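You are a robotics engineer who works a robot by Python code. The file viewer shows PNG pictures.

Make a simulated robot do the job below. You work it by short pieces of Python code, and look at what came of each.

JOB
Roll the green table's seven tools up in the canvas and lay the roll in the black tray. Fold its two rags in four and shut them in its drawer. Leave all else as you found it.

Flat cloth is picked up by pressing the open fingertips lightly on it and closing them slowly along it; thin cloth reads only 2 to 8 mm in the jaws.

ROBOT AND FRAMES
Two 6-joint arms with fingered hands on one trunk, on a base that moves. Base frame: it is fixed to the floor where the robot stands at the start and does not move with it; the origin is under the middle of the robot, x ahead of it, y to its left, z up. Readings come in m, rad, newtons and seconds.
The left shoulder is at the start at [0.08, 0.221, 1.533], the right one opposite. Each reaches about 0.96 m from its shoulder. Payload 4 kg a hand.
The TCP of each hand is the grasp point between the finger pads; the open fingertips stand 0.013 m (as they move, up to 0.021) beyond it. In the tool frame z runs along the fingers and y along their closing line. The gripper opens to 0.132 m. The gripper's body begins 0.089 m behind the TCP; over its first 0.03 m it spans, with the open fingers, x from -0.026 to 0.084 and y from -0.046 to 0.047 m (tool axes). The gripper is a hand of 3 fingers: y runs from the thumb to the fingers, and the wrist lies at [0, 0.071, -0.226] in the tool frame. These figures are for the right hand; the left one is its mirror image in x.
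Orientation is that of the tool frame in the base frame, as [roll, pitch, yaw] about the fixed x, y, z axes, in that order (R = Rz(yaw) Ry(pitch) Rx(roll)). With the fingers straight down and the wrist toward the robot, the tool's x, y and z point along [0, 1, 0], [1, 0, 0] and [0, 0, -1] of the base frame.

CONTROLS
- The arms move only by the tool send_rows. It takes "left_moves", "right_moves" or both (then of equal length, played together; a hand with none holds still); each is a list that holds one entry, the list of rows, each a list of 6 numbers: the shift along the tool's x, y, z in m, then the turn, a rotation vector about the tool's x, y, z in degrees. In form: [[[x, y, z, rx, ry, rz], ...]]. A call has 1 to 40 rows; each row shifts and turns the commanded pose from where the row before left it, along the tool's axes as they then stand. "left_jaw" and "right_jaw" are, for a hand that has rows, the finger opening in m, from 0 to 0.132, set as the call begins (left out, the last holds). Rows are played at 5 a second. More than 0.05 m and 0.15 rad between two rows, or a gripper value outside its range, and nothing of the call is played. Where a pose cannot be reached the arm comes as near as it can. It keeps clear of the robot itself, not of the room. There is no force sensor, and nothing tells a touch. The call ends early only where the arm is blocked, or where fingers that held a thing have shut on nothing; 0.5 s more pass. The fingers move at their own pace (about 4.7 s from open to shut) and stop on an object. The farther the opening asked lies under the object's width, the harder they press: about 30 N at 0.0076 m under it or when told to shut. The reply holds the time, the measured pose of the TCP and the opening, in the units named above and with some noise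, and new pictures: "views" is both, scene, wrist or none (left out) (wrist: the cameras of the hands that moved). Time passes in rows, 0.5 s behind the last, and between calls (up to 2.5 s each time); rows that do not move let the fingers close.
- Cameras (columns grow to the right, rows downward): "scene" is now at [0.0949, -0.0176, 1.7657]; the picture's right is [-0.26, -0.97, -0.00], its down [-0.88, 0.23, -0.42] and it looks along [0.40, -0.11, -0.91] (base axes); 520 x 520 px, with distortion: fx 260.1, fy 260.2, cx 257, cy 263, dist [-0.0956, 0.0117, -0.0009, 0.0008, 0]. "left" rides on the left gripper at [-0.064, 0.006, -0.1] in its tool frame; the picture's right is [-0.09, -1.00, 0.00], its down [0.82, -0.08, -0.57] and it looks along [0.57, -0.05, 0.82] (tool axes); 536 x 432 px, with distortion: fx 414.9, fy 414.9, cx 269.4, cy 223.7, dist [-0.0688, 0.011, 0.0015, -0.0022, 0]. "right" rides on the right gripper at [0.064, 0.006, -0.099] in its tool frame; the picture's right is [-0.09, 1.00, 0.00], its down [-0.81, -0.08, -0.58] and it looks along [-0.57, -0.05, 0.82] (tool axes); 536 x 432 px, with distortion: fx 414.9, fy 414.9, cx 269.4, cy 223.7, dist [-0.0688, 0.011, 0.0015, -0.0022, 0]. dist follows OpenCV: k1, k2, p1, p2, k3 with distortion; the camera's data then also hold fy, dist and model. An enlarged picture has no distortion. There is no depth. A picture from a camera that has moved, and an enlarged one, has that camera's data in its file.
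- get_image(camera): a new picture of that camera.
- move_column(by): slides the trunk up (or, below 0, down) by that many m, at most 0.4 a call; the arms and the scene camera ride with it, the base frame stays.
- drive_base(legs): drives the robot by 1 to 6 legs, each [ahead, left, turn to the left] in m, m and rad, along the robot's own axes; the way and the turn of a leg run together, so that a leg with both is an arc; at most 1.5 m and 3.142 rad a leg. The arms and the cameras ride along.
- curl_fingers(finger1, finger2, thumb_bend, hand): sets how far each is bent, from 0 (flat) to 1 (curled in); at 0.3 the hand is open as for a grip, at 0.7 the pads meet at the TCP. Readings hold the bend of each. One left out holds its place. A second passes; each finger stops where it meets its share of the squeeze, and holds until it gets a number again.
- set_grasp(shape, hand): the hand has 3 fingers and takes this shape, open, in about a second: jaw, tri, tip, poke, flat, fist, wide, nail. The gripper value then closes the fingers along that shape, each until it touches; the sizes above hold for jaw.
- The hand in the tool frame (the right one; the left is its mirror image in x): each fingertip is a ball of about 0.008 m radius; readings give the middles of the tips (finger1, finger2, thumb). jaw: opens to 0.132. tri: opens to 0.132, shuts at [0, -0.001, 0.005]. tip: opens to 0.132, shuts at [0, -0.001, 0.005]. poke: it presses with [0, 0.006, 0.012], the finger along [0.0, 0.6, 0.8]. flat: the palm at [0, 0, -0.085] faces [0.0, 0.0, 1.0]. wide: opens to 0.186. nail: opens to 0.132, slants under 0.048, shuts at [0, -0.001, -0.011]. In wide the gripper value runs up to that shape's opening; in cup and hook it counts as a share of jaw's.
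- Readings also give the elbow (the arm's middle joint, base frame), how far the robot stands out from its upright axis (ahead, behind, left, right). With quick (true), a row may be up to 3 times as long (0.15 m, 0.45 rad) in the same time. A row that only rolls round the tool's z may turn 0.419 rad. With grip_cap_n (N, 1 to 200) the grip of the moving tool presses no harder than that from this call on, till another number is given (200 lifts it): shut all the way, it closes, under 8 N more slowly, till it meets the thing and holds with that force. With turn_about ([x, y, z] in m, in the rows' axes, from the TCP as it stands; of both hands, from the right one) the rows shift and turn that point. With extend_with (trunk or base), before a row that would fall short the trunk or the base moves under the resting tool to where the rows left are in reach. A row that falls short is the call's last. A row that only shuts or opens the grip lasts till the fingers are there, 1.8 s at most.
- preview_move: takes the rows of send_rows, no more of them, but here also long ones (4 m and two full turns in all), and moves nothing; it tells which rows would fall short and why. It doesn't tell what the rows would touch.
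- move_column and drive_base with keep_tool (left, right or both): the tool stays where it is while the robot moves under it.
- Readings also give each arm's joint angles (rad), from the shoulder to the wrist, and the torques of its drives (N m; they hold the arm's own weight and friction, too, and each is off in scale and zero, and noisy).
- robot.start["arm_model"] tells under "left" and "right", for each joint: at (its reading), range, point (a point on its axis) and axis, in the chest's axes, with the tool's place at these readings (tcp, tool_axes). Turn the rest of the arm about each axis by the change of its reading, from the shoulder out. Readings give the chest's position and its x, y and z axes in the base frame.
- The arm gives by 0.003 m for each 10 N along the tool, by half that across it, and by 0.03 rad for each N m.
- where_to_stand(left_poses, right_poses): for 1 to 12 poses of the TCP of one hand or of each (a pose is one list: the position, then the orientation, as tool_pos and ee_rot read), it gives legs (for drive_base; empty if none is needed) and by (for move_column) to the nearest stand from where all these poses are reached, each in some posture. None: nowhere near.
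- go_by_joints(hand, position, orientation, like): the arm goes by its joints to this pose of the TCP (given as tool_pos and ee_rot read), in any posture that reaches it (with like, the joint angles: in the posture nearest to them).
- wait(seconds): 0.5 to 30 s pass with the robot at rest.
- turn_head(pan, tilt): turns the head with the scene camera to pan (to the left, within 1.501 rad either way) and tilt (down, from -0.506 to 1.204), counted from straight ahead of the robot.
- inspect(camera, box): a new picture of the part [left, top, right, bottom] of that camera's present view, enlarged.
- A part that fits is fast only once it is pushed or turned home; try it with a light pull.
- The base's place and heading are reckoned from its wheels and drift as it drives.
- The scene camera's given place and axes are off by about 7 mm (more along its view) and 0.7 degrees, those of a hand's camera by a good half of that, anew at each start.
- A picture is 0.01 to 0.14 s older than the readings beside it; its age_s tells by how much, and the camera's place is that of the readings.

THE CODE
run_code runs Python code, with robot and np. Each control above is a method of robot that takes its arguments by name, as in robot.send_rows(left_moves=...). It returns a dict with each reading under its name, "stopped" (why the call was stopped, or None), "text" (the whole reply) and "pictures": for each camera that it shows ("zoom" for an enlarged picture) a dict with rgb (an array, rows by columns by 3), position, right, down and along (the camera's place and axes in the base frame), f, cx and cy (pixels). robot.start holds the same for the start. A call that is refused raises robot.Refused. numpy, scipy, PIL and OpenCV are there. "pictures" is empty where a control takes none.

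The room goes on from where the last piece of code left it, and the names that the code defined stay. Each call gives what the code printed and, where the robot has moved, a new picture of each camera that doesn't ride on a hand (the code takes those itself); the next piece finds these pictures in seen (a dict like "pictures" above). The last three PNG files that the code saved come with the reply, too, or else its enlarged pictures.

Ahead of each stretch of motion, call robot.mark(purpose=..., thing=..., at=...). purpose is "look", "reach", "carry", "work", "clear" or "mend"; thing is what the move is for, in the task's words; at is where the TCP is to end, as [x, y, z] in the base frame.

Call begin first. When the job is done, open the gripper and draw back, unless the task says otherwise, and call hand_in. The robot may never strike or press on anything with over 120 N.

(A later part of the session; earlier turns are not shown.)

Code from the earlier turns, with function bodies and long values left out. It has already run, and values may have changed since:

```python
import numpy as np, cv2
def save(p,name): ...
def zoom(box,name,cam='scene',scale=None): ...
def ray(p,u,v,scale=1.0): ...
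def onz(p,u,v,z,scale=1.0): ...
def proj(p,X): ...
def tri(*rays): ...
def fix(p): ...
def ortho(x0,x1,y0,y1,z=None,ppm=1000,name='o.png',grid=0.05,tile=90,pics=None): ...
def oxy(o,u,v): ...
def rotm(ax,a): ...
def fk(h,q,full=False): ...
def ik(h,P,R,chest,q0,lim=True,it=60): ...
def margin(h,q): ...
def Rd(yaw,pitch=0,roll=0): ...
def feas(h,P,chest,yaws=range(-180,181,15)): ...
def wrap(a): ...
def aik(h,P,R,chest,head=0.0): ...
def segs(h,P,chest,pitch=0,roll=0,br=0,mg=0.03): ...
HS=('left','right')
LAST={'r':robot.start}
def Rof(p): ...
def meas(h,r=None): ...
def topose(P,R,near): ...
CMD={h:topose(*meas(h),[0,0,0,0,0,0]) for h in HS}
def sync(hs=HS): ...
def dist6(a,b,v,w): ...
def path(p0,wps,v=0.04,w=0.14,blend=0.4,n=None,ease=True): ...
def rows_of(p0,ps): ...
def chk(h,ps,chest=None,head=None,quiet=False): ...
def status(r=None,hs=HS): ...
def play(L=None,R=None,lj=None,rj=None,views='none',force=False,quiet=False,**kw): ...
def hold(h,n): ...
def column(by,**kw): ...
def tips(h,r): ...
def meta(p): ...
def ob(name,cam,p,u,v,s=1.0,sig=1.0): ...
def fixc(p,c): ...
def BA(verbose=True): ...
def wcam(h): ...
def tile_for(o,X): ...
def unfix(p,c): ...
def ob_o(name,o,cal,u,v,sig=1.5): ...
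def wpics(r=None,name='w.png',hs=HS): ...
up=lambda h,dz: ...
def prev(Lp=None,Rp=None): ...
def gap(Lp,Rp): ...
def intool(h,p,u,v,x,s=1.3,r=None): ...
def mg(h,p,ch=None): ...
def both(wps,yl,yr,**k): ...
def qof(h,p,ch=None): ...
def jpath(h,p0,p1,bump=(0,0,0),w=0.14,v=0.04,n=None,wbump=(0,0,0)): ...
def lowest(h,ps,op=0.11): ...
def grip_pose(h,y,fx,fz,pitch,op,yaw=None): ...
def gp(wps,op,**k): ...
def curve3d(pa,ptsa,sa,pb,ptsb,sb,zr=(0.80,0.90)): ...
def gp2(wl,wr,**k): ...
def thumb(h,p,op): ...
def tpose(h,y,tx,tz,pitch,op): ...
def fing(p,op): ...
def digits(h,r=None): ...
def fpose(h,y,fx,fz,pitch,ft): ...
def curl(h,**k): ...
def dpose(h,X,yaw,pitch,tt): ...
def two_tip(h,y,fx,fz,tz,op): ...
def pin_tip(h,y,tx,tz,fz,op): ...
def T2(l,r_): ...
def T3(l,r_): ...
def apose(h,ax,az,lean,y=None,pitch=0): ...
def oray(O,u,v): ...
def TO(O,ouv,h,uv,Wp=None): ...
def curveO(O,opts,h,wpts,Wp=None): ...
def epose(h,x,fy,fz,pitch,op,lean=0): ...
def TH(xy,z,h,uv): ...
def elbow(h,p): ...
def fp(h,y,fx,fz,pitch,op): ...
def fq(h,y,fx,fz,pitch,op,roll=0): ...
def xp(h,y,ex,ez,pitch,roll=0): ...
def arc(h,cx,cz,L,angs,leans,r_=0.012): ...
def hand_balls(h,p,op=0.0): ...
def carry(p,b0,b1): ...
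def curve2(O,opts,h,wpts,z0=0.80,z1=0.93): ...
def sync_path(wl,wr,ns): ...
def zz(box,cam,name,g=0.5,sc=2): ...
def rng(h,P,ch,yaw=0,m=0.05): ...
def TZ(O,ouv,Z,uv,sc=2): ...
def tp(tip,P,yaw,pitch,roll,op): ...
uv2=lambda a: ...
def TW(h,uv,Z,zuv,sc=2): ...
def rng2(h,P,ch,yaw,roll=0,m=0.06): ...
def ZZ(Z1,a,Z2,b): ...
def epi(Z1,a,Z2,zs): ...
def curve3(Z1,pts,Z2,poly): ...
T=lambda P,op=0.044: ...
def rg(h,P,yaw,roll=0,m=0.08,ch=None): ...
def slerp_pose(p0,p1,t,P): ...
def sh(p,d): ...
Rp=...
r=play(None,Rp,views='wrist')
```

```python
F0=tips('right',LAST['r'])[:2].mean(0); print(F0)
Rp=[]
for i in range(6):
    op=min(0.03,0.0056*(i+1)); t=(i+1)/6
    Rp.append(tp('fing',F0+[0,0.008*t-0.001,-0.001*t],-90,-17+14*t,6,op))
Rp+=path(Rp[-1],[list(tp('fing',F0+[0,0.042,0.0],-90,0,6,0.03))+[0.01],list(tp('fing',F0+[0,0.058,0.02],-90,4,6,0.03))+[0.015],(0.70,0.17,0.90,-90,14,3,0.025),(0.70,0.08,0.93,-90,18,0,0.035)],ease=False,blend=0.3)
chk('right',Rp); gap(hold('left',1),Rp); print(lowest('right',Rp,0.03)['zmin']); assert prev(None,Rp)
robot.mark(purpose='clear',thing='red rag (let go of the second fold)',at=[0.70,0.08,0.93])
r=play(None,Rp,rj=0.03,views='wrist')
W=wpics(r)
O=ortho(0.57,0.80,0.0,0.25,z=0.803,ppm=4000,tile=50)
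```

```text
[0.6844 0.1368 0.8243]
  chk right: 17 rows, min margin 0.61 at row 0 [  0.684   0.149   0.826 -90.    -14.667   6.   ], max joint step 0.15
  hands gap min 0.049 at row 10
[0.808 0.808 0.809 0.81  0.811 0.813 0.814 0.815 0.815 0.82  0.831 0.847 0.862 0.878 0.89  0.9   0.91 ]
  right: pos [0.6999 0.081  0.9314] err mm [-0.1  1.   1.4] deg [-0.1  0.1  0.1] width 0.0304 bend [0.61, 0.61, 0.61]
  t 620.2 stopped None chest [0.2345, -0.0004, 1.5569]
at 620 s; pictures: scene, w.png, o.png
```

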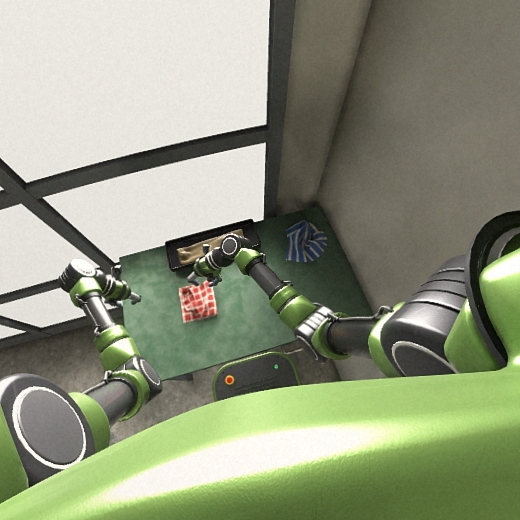

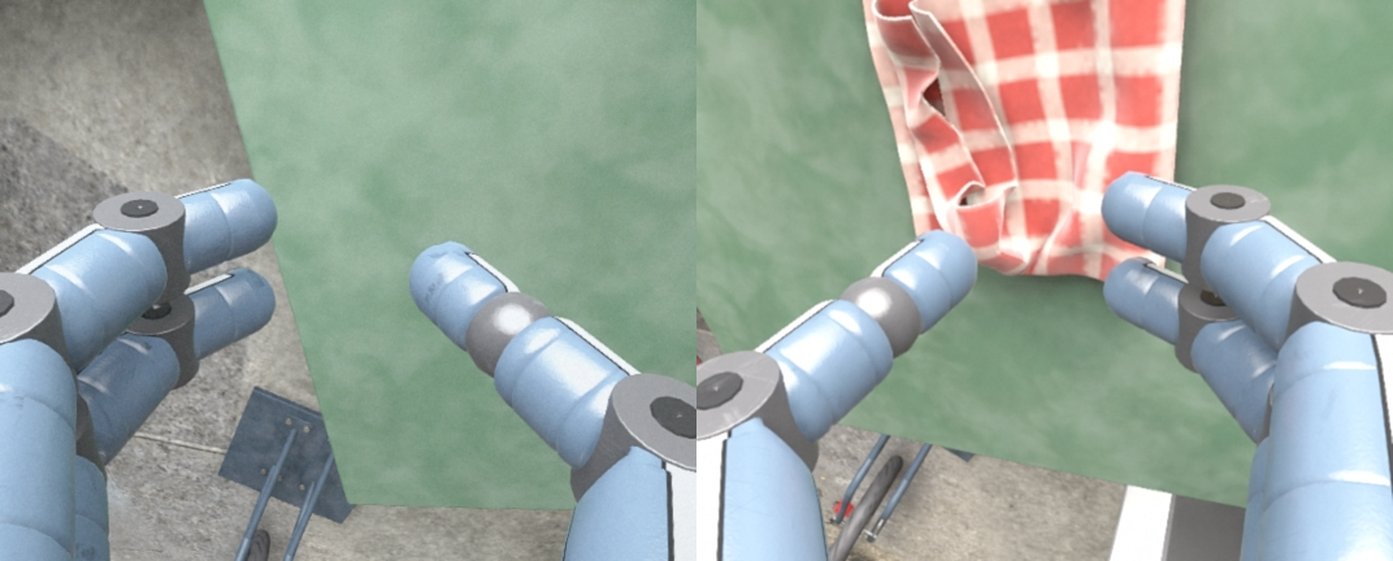

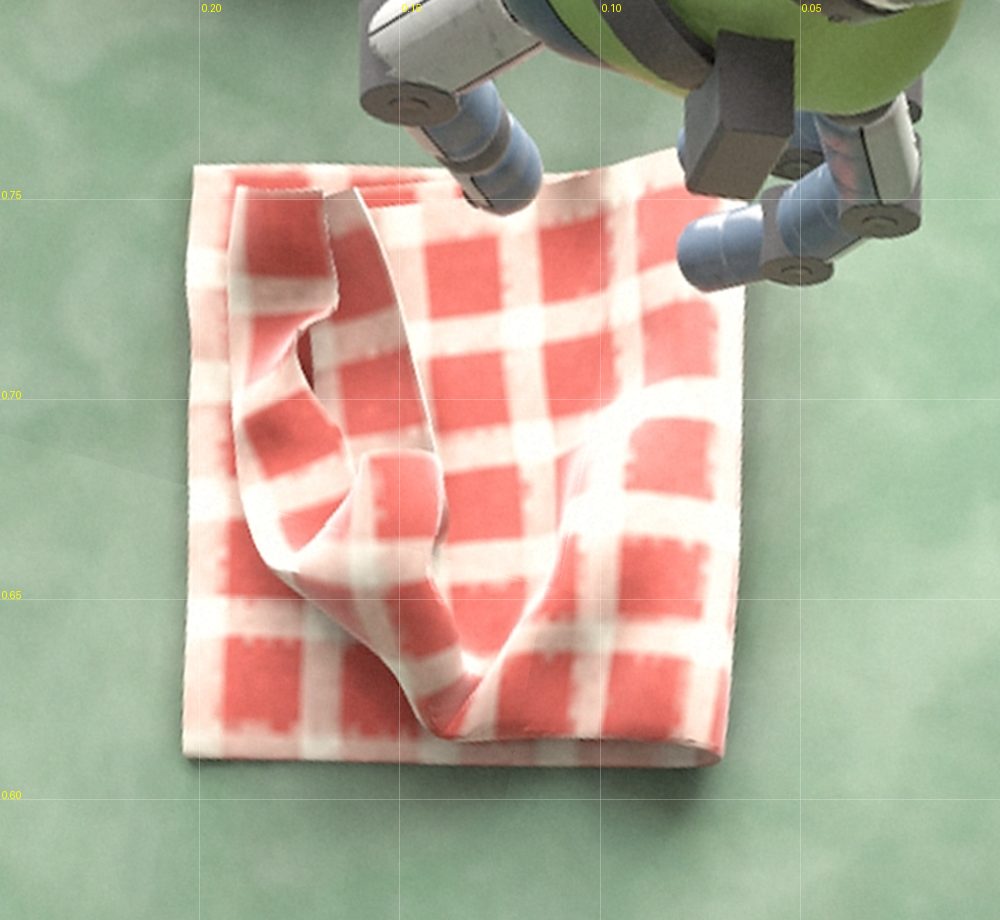

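```python
zR=zz([100,0,400,240],'right','zr.png',1.2,2)
O=ortho(0.57,0.80,0.0,0.25,z=0.803,ppm=4000,tile=50)
print(TO(O,(322,191),'right',(876,8)),TO(O,(356,189),'right',(912,5)),TO(O,(433,452),'right',(1003,197)),TO(O,(365,455),'right',(960,205)),TO(O,(338,305),'right',(934,70)))
```

```text
(array([0.7421, 0.1673, 0.8373]), array([0.0055, 0.0055])) (array([0.7431, 0.1583, 0.8305]), array([0.0028, 0.0028])) (array([0.6721, 0.133 , 0.8412]), array([0.0028, 0.0028])) (array([0.6698, 0.1496, 0.8465]), array([0.0017, 0.0017])) (array([0.7177, 0.163 , 0.8192]), array([0.0005, 0.0005]))
at 620 s; pictures: zr.png, o.png
```

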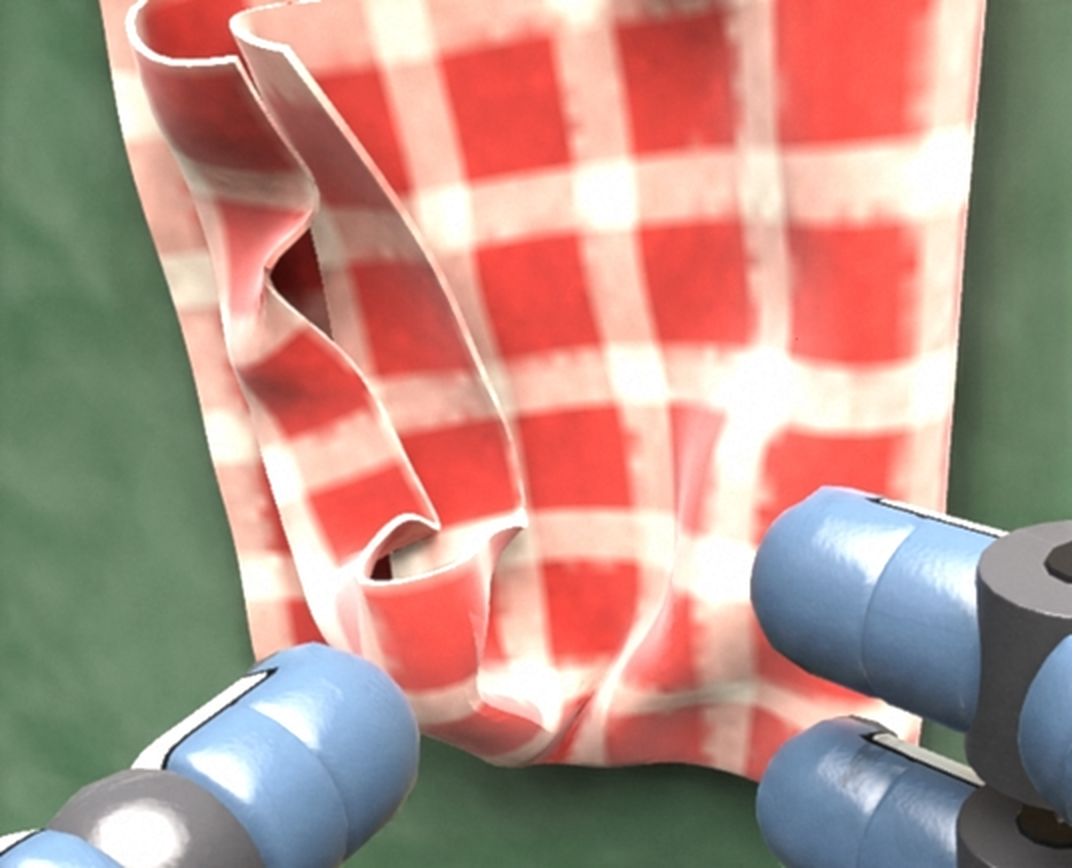

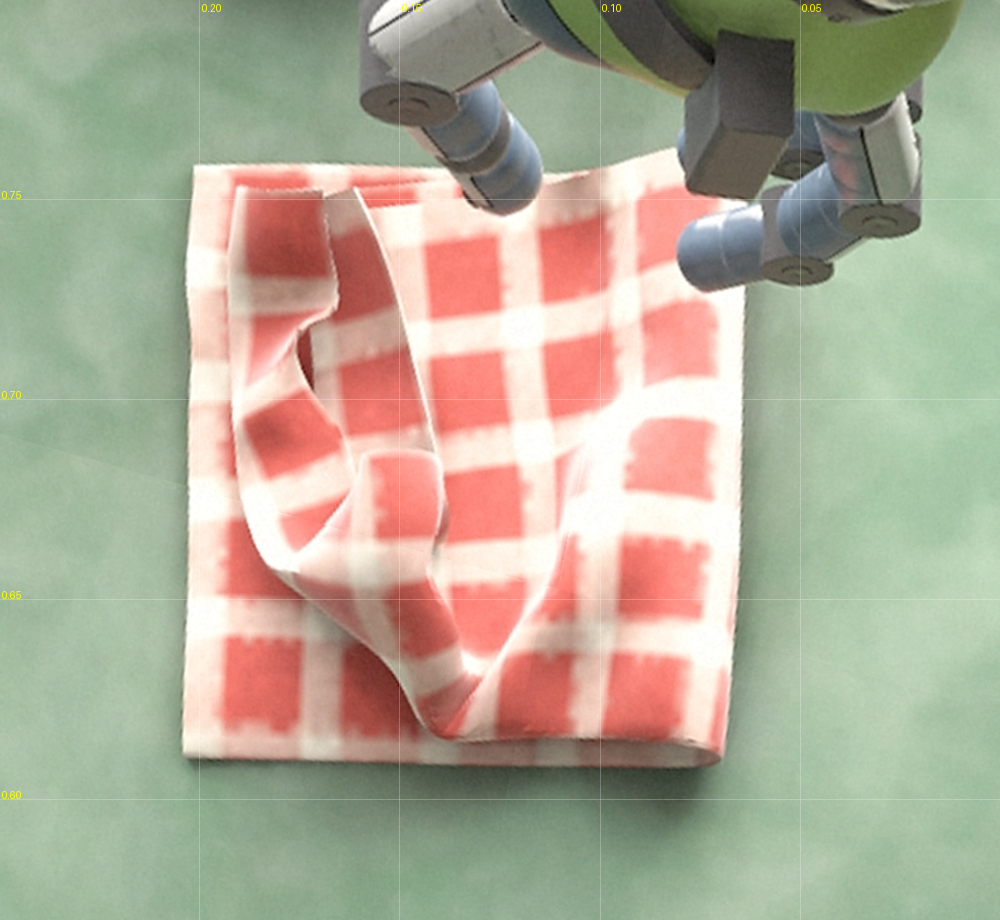

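```python
TL=lambda P,y=128,p=-20: tp('thumb',P,y,p,0,0.06)
Lp=path(CMD['left'],[(0.69,0.25,0.93,105,-15,0),TL((0.686,0.112,0.875)),list(TL((0.684,0.114,0.828)))+[0.015],list(TL((0.655,0.150,0.822)))+[0.011],list(TL((0.618,0.196,0.818)))+[0.011],list(TL((0.608,0.212,0.83)))+[0.012],list(TL((0.62,0.205,0.885),120,-15))+[0.025]],v=0.035,blend=0.3)
Rp=path(CMD['right'],[(0.66,-0.12,0.96,-115,12,0),(0.60,-0.34,0.96,-150,5,0)],v=0.04)
print(len(Lp),len(Rp)); chk('left',Lp); chk('right',Rp); gap(Lp,Rp); print(lowest('left',Lp,0.06)['zmin']); print(lowest('right',Rp,0.03)['ymin'])
assert prev(Lp,Rp)
robot.mark(purpose='work',thing='red rag (smooth out the turned-in corner)',at=[float(v) for v in TL((0.618,0.196,0.818))[:3]])
r=play(Lp,Rp,lj=0.06,views='wrist')
W=wpics(r)
O=ortho(0.55,0.80,0.0,0.27,z=0.803,ppm=3600,tile=50)
```

```text
25 12
  chk left: 25 rows, min margin 0.11 at row 0 [  0.699   0.346   0.939  78.804 -10.634   0.   ], max joint step 0.20
  chk right: 12 rows, min margin 0.60 at row 9 [   0.616   -0.283    0.96  -140.92     6.816    0.   ], max joint step 0.12
  hands gap min 0.184 at row 0
[0.919 0.915 0.912 0.908 0.9   0.888 0.877 0.863 0.847 0.832 0.821 0.817 0.816 0.815 0.814 0.813 0.812 0.811 0.81  0.81  0.813 0.819 0.84  0.864
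 0.876]
-0.45021351071274235
  left: pos [0.6013 0.2373 0.8976] err mm [-0.4  0.6 -1.4] deg [-0.3 -0.1 -0.1] width 0.0598 bend [0.52, 0.52, 0.51]
  right: pos [ 0.5996 -0.3399  0.9608] err mm [-0.4  0.1  0.8] deg [ 0.1  0.  -0.2] width 0.0304 bend [0.61, 0.61, 0.61]
  t 625.7 stopped None chest [0.2327, -0.0021, 1.5569]
at 626 s; pictures: scene, w.png, o.png
```

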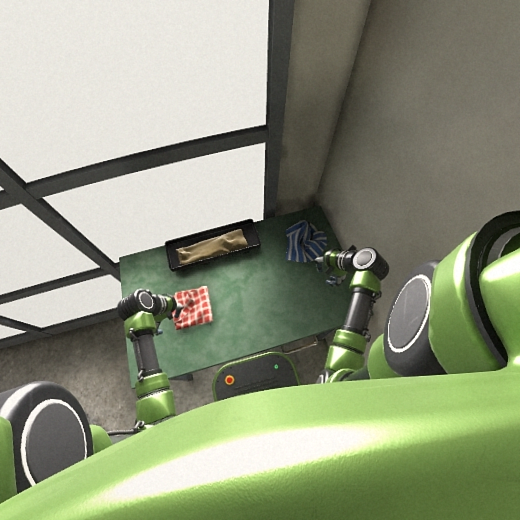

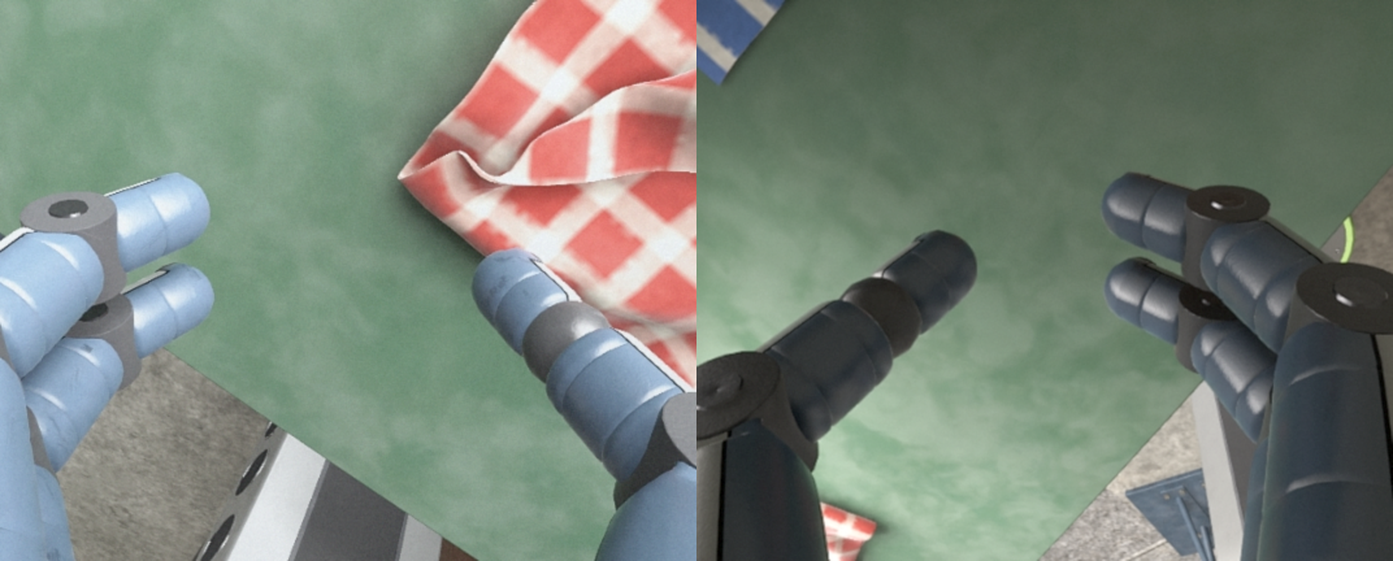

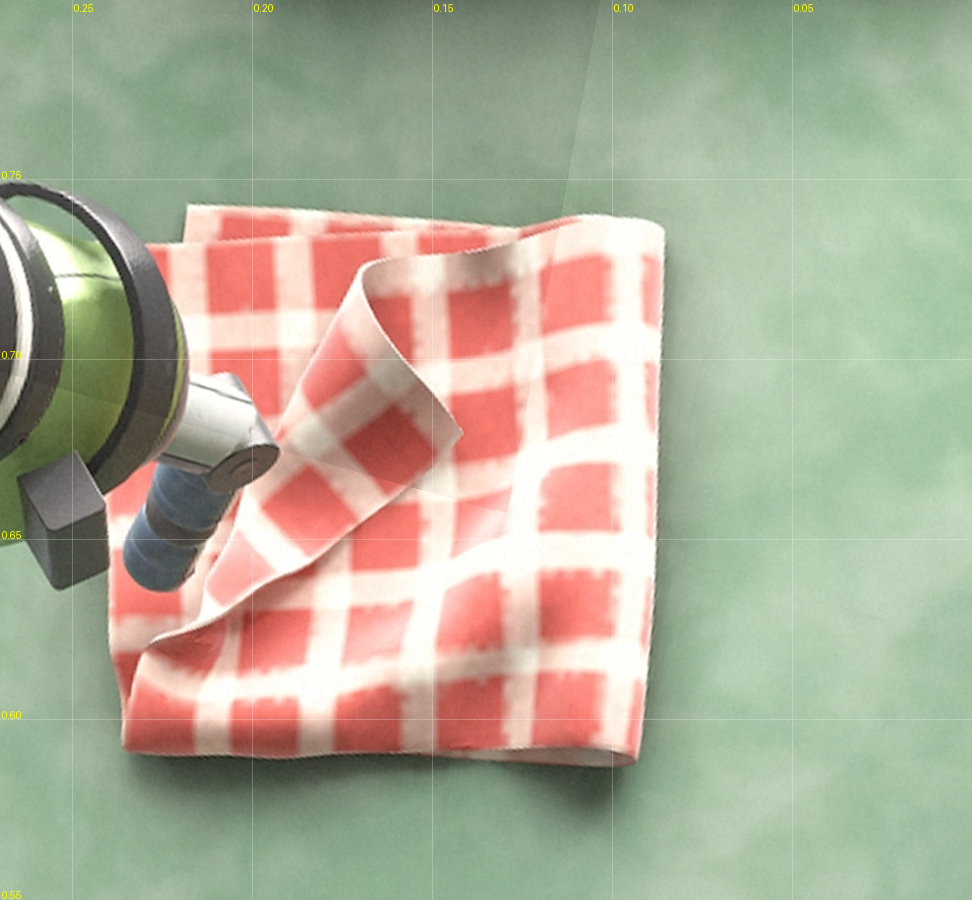

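```python
zL=zz([290,0,536,220],'left','zl.png',1.3,2)
def curveOZ(O,poly,Z,pts,sc=2):
    poly=np.array(poly,float); dense=np.concatenate([np.linspace(poly[i],poly[i+1],60) for i in range(len(poly)-1)])
    for a in pts:
        best=min(((tri(ray(Z,a[0],a[1],sc),oray(O,*b)),b) for b in dense),key=lambda t:t[0][1][0])
        print(a,np.round(best[0][0],4),np.round(best[0][1][0],4),np.round(best[1]))
curveOZ(O,[(150,640),(205,622),(260,590),(305,567),(380,507),(462,433)],W['left'],[(500,183),(560,185),(620,177),(690,172)],1.3)
print(np.round(proj(W['left'],np.array([[0.68,0.142,0.808],[0.677,0.14,0.82]]))*1.3))
```

```text
(500, 183) [0.6196 0.2094 0.8263] 0.0 [198. 624.]
(560, 185) [0.6305 0.1936 0.8216] 0.0 [261. 590.]
(620, 177) [0.6431 0.1787 0.8128] 0.0001 [322. 554.]
(690, 172) [0.6583 0.1622 0.8087] 0.0001 [384. 503.]
[[790. 164.]
 [801. 189.]]
at 626 s; pictures: zl.png
```

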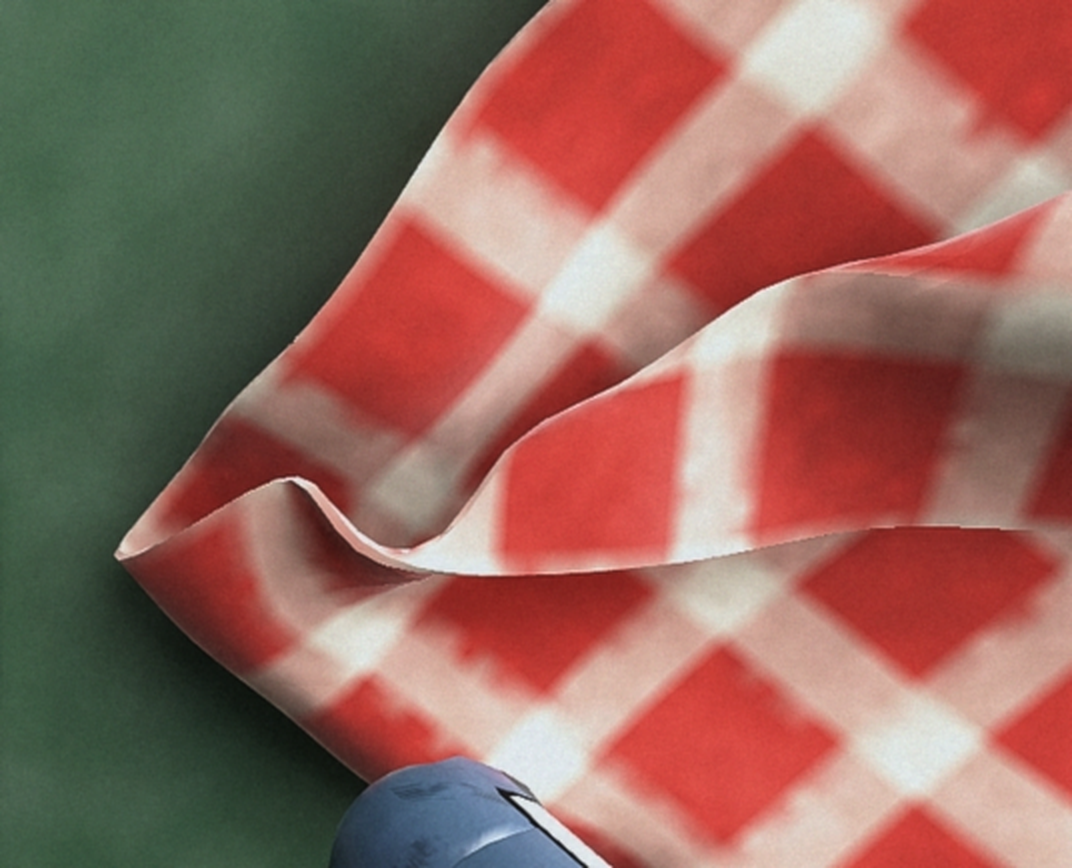

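```python
TL=lambda P,y=65,p=-20: tp('thumb',P,y,p,0,0.06)
Lp=path(CMD['left'],[TL((0.606,0.176,0.858),75),list(TL((0.612,0.183,0.821)))+[0.015],list(TL((0.636,0.197,0.8175)))+[0.009],list(TL((0.668,0.202,0.818)))+[0.011],list(TL((0.703,0.222,0.818)))+[0.012],list(TL((0.722,0.245,0.824)))+[0.014],list(TL((0.715,0.24,0.885),70,-12))+[0.025]],v=0.035,blend=0.3)
print(len(Lp)); chk('left',Lp); print(lowest('left',Lp,0.06))
assert prev(Lp,None)
robot.mark(purpose='work',thing='red rag (smooth out the far corner)',at=[float(v) for v in TL((0.722,0.245,0.824))[:3]])
r=play(Lp,None,views='wrist')
W=wpics(r)
O=ortho(0.55,0.80,0.03,0.30,z=0.803,ppm=3600,tile=50)
```

```text
23
  chk left: 23 rows, min margin 0.26 at row 22 [  0.728   0.275   0.897  70.    -12.      0.   ], max joint step 0.11
{'zmin': array([0.874, 0.869, 0.865, 0.86 , 0.856, 0.851, 0.836, 0.823, 0.813, 0.811, 0.81 , 0.809, 0.809, 0.809, 0.809, 0.809, 0.809, 0.81 , 0.812, 0.815,
       0.837, 0.863, 0.876]), 'xmax': np.float64(0.808321518688132), 'ymin': np.float64(0.12075762668827296)}
  left: pos [0.7281 0.2758 0.8962] err mm [ 0.3  0.7 -0.8] deg [-0.1 -0.2 -0.3] width 0.0598 bend [0.52, 0.52, 0.51]
  t 631.0 stopped None chest [0.2337, -0.0019, 1.5569]
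at 631 s; pictures: scene, w.png, o.png
```

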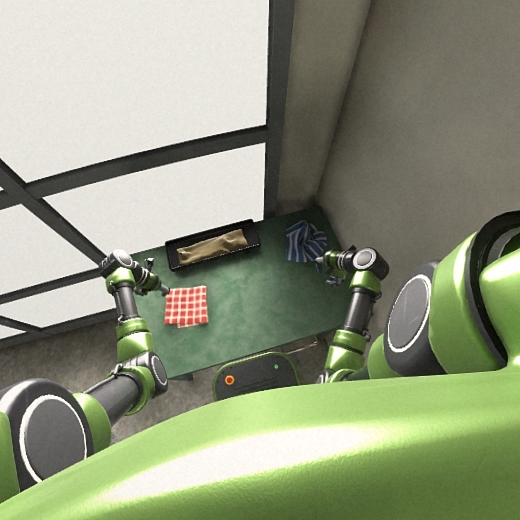

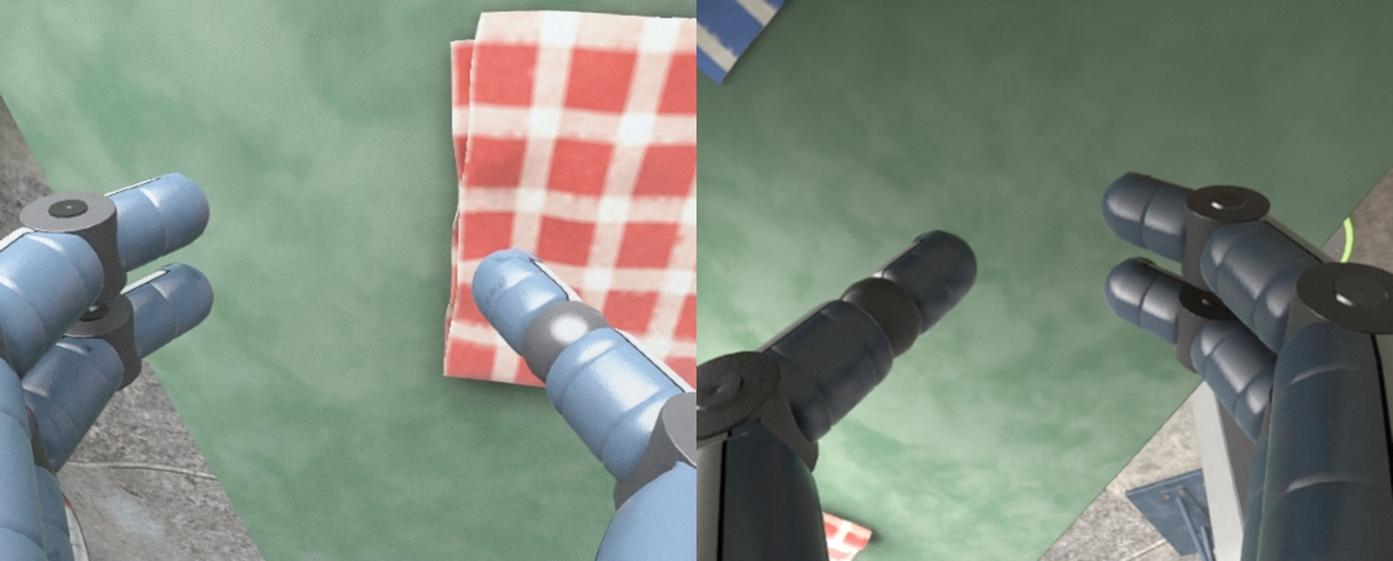

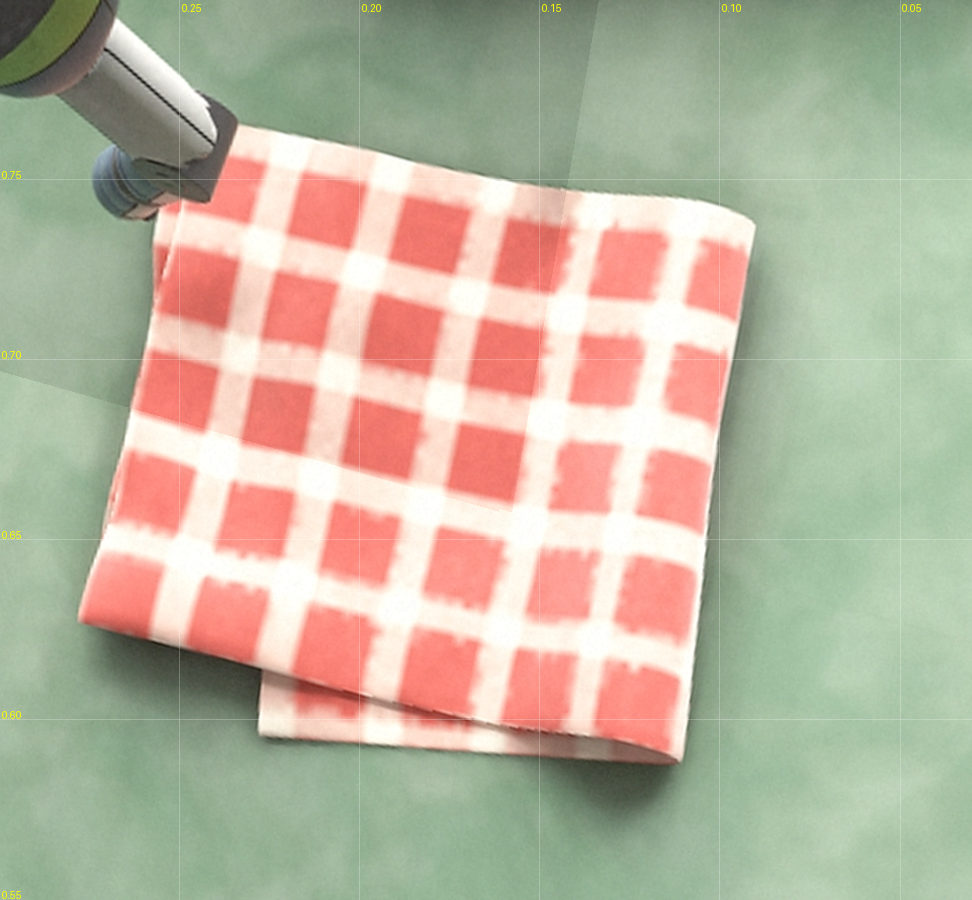

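```python
n_=uv2(167.5); E0=np.array([0.622,0.255,0])
c=E0+n_*(0.010-0.019); g=np.r_[c[:2],0.8158,165,0,0]; print(g,mg('left',g))
Lp=path(CMD['left'],[list(g+[0,0,0.03,0,0,0]),list(g)+[0.01]],v=0.03,blend=0.3)
chk('left',Lp); assert prev(Lp,None)
robot.mark(purpose='mend',thing='red rag (set its upper half back edge on edge)',at=[float(v) for v in g[:3]])
r=play(Lp,None,lj=0.022,views='wrist')
z1=zz([100,40,460,330],'left','z1.png',1.2,2)
r=play(hold('left',6),None,lj=0.0,grip_cap_n=8,views='wrist')
zL=zz([100,40,460,330],'left','zl.png',1.2,2)
O=ortho(0.55,0.80,0.03,0.30,z=0.803,ppm=3600,tile=50)
```

```text
[  0.6308   0.2531   0.8158 165.       0.       0.    ] 0.62
  chk left: 16 rows, min margin 0.28 at row 0 [  0.724   0.274   0.895  73.854 -11.513   0.   ], max joint step 0.14
  left: pos [0.631  0.2535 0.8162] err mm [0.2 0.4 0.4] deg [-0.2 -0.  -0.2] width 0.0217 bend [0.63, 0.63, 0.64]
  t 634.5 stopped None chest [0.2325, -0.0022, 1.5569]
  left: pos [0.6312 0.2531 0.8159] err mm [0.4 0.  0.1] deg [-0.2 -0.  -0.2] width 0.0 bend [0.71, 0.71, 0.71]
  t 637.3 stopped None chest [0.2324, -0.0023, 1.5569]
at 637 s; pictures: scene, z1.png, zl.png, o.png
```

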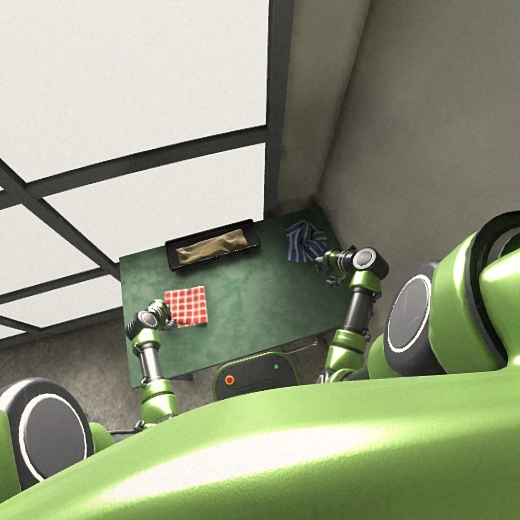

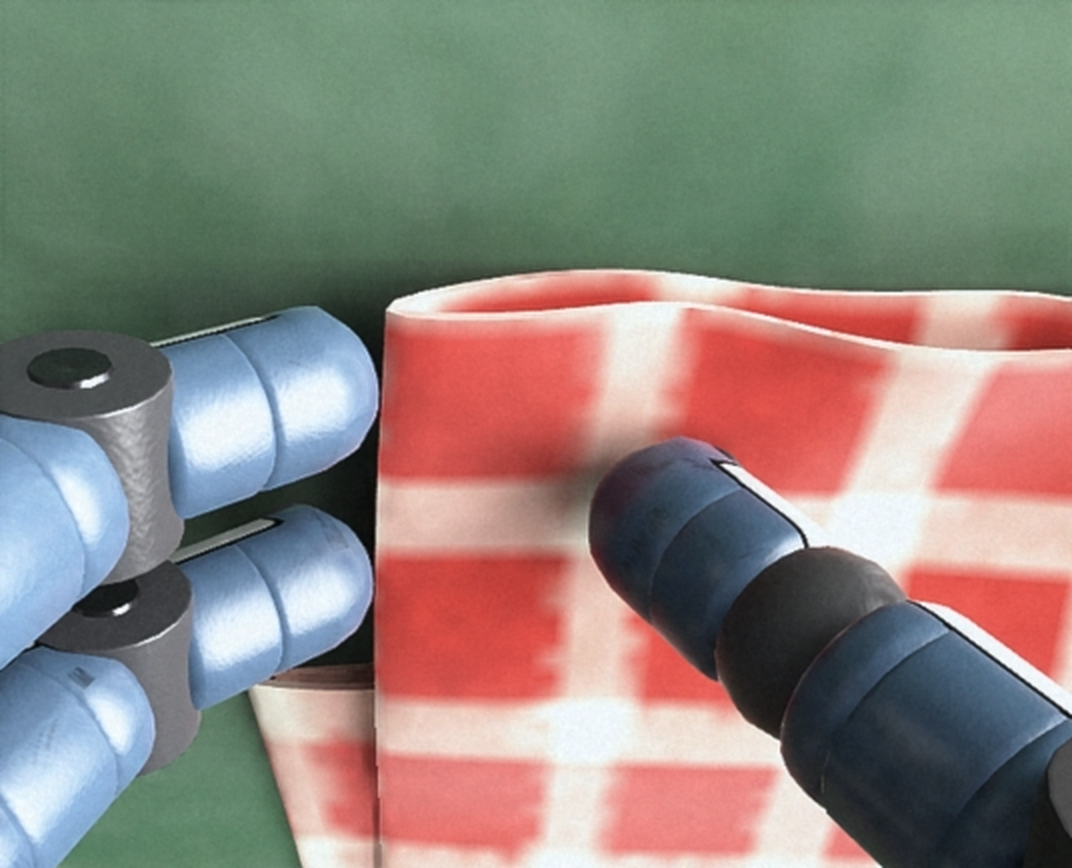

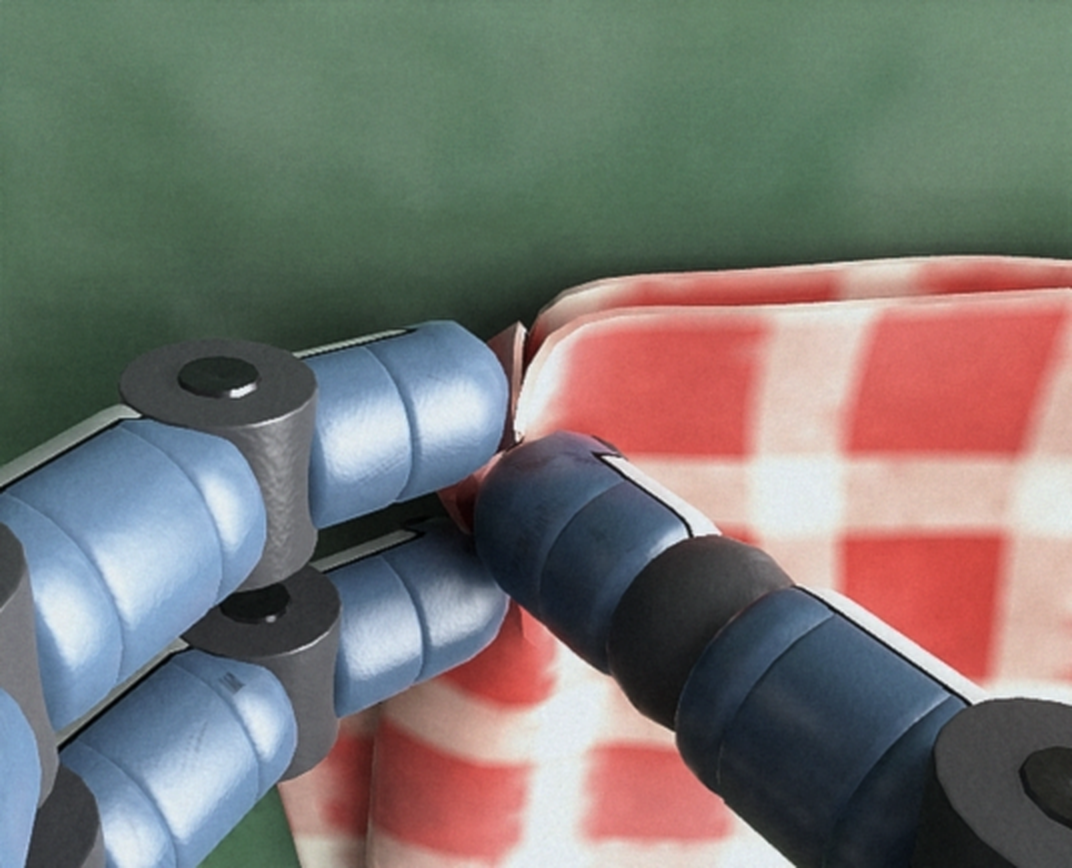

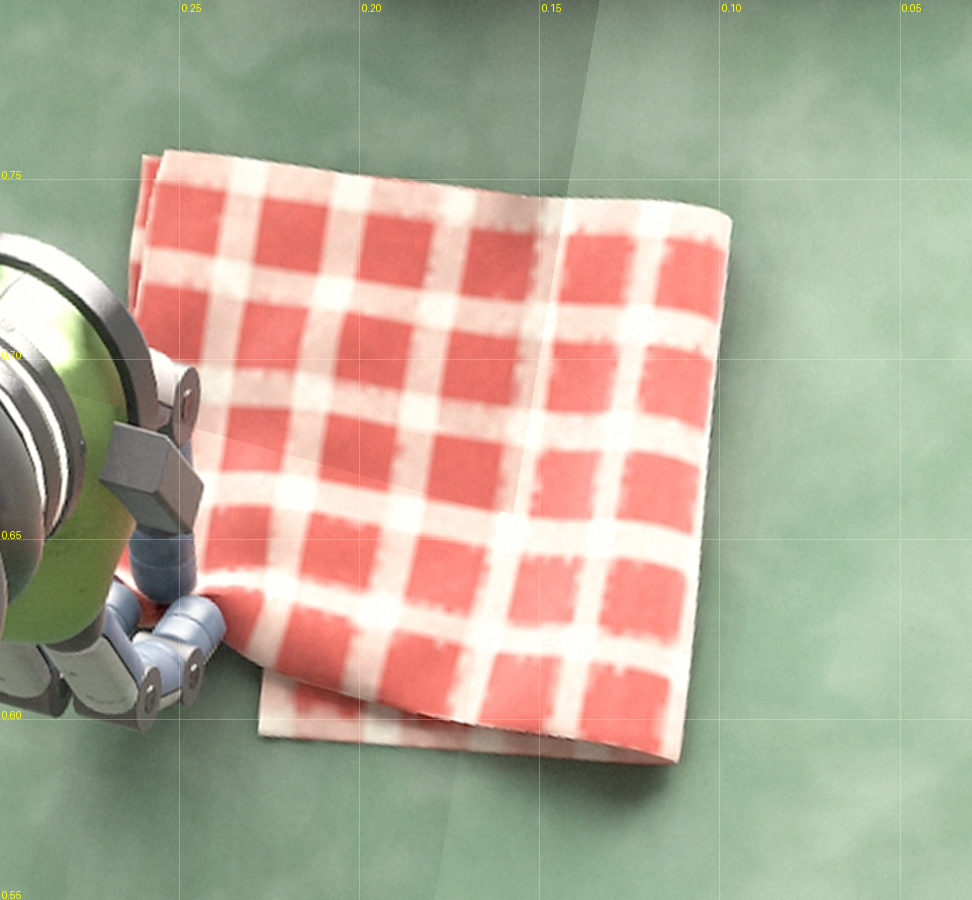

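```python
Lp=path(CMD['left'],[(0.629,0.246,0.830,166,0,0),(0.612,0.203,0.830,169,0,0)],v=0.008)
chk('left',Lp); assert prev(Lp,None)
r=play(Lp,None,grip_cap_n=14,views='wrist')
W=wpics(r)
O=ortho(0.55,0.80,0.03,0.30,z=0.803,ppm=3600,tile=50)
```

```text
chk left: 9 rows, min margin 0.17 at row 8 [  0.612   0.203   0.83  169.      0.      0.   ], max joint step 0.07
  left: pos [0.6118 0.2037 0.8293] err mm [-0.2  0.7 -0.7] deg [-0.1 -0.3 -0.3] width 0.0 bend [0.71, 0.72, 0.72]
  t 640.0 stopped None chest [0.2324, -0.0021, 1.5569]
at 640 s; pictures: scene, w.png, o.png
```

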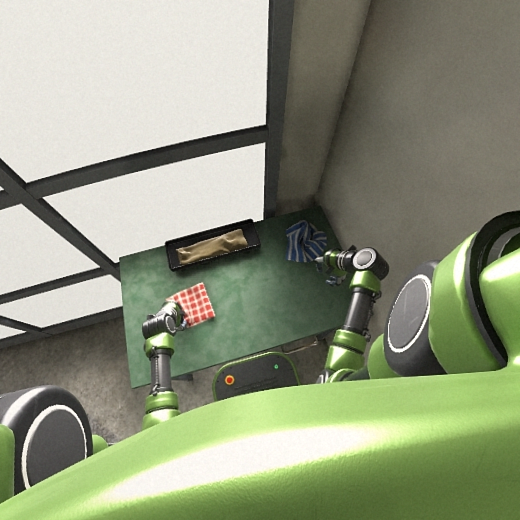

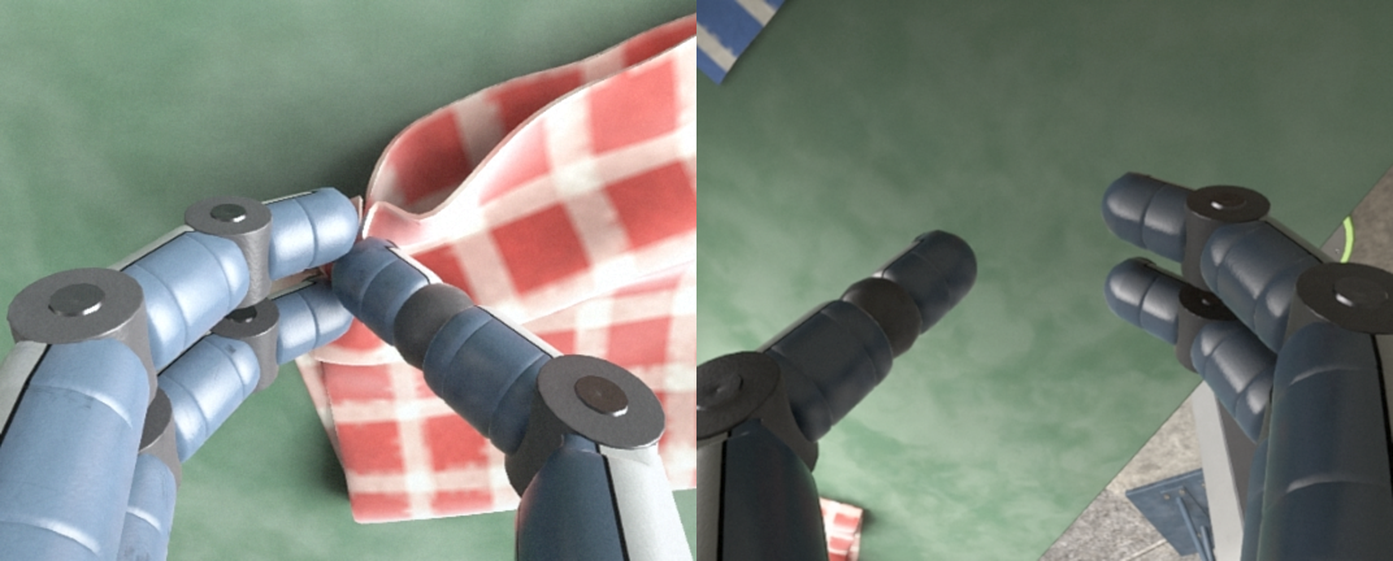

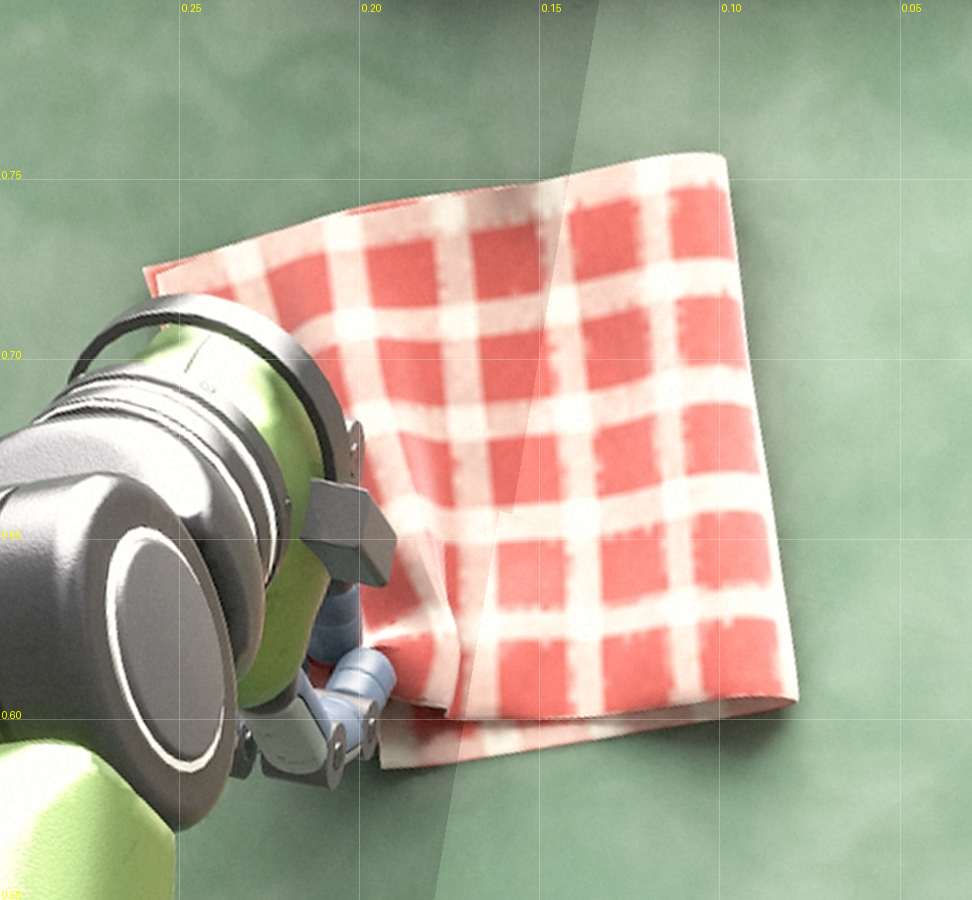

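```python
for cz in (1.557,1.50,1.45,1.40):
    ch=np.array([0.233,-0.002,cz]); print(cz)
    for P in [(0.712,0.24,0.815),(0.722,0.17,0.90),(0.735,0.08,0.93)]:
        print('  R',P,[(y,rg('right',P,y,ch=ch,m=0.05)) for y in (-60,-82,-100)])
    for P in [(0.607,0.225,0.825),(0.615,0.16,0.90),(0.63,0.065,0.93)]:
        print('  L',P,[(y,rg('left',P,y,ch=ch,m=0.05)) for y in (135,150,165)])
gap([np.array([0.607,0.222,0.828,165,15,0])],[np.array([0.712,0.24,0.815,-82,0,0])])
gap([np.array([0.607,0.222,0.828,165,30,0])],[np.array([0.712,0.24,0.815,-82,0,0])])
```

```text
1.557
  R (0.712, 0.24, 0.815) [(-60, []), (-82, []), (-100, [])]
  R (0.722, 0.17, 0.9) [(-60, [[-25, 15]]), (-82, [[-20, 40]]), (-100, [[-20, 55]])]
  R (0.735, 0.08, 0.93) [(-60, [[-60, 30]]), (-82, [[-45, 50]]), (-100, [[-40, 65]])]
  L (0.607, 0.225, 0.825) [(135, [[-65, 60]]), (150, [[-60, 65]]), (165, [[-45, 65]])]
  L (0.615, 0.16, 0.9) [(135, [[-70, 80]]), (150, [[-65, 80]]), (165, [[10, 55]])]
  L (0.63, 0.065, 0.93) [(135, [[-65, 80]]), (150, [[15, 50]]), (165, [[-15, 80]])]
1.5
  R (0.712, 0.24, 0.815) [(-60, []), (-82, []), (-100, [[0, 40]])]
  R (0.722, 0.17, 0.9) [(-60, [[-45, 35]]), (-82, [[-35, 55]]), (-100, [[-30, 70]])]
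  R (0.735, 0.08, 0.93) [(-60, [[-70, 45]]), (-82, [[-55, 65]]), (-100, [[-45, 80]])]
  L (0.607, 0.225, 0.825) [(135, [[-75, 70]]), (150, [[-70, 75]]), (165, [[-45, 80]])]
  L (0.615, 0.16, 0.9) [(135, [[-80, 80]]), (150, [[-75, 80]]), (165, [[15, 60]])]
  L (0.63, 0.065, 0.93) [(135, [[-75, 80]]), (150, [[20, 60]]), (165, [[-10, 80]])]
1.45
  R (0.712, 0.24, 0.815) [(-60, []), (-82, [[-10, 40]]), (-100, [[-10, 55]])]
  R (0.722, 0.17, 0.9) [(-60, [[-55, 45]]), (-82, [[-40, 70]]), (-100, [[-35, 80]])]
  R (0.735, 0.08, 0.93) [(-60, [[-80, 55]]), (-82, [[-65, 80]]), (-100, [[-55, 80]])]
  L (0.607, 0.225, 0.825) [(135, [[-80, 70]]), (150, [[-80, 80]]), (165, [[-50, 80]])]
  L (0.615, 0.16, 0.9) [(135, [[-55, 80]]), (150, [[-55, 80]]), (165, [[20, 65]])]
  L (0.63, 0.065, 0.93) [(135, [[-50, 80]]), (150, [[25, 65]]), (165, [[-5, 80]])]
1.4
  R (0.712, 0.24, 0.815) [(-60, [[-25, 30]]), (-82, [[-20, 55]]), (-100, [[-20, 70]])]
  R (0.722, 0.17, 0.9) [(-60, [[-65, 60]]), (-82, [[-50, 80]]), (-100, [[-40, 80]])]
  R (0.735, 0.08, 0.93) [(-60, [[-80, 60]]), (-82, [[-70, 80]]), (-100, [[-60, 80]])]
  L (0.607, 0.225, 0.825) [(135, [[-75, 75]]), (150, [[-70, 80]]), (165, [[-55, 80]])]
  L (0.615, 0.16, 0.9) [(135, [[-40, 80]]), (150, [[-40, 80]]), (165, [[25, 70]])]
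  L (0.63, 0.065, 0.93) [(135, [[-35, 80]]), (150, [[25, 65]]), (165, [[0, 80]])]
  hands gap min 0.036 at row 0
  hands gap min 0.047 at row 0
at 640 s; pictures: none, as the robot has not moved
```

```python
robot.mark(purpose='mend',thing='red rag (take the upper half by both corners)',at=[0.711,0.232,0.845])
c0={h:CMD[h].copy() for h in HS}
r=column(-0.13,keep_tool='both')
print({h:np.round(CMD[h]-c0[h],4) for h in HS})
Rp=path(CMD['right'],[(0.70,-0.05,0.95,-110,10,0),(0.718,0.19,0.90,-85,3,0),(0.713,0.232,0.848,-82,-3.5,0,0.02)],v=0.04)
Lp=path(CMD['left'],[(0.607,0.219,0.828,166,14,0)],v=0.006)
chk('left',Lp); chk('right',Rp); gap(Lp,Rp)
assert prev(Lp,Rp)
r=play(Lp,Rp,rj=0.022,views='wrist')
W=wpics(r)
zR=zz([100,0,460,330],'right','zr.png',1.2,2)
```

```text
left: pos [0.6122 0.2039 0.8289] err mm [0. 0. 0.] deg [0. 0. 0.] width 0.0 bend [0.71, 0.72, 0.72]
  right: pos [ 0.5992 -0.3399  0.9609] err mm [0. 0. 0.] deg [-0. -0.  0.] width 0.0304 bend [0.61, 0.61, 0.61]
  t 642.6 stopped None chest [0.2324, -0.0022, 1.4269]
{'left': array([ 0.0002,  0.0009, -0.0011, -0.2989,  0.3204, -0.    ]), 'right': array([-0.0008,  0.0001,  0.0009, -0.2279,  0.0187, -0.115 ])}
  chk left: 4 rows, min margin 0.14 at row 0 [  0.611   0.206   0.829 168.251   2.6    -0.   ], max joint step 0.17
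  chk right: 18 rows, min margin 0.27 at row 0 [   0.606   -0.321    0.96  -147.617    5.342   -0.108], max joint step 0.15
  hands gap min 0.038 at row 15
  left: pos [0.6068 0.2199 0.8277] err mm [-0.2  0.9 -0.3] deg [-0.4  0.1  0.1] width 0.0 bend [0.71, 0.72, 0.72]
  right: pos [0.712  0.2328 0.8472] err mm [-1.   0.8 -0.8] deg [0.  0.1 0.1] width 0.0226 bend [0.63, 0.63, 0.63]
  t 646.8 stopped None chest [0.2332, -0.0006, 1.4269]
at 647 s; pictures: scene, w.png, zr.png
```

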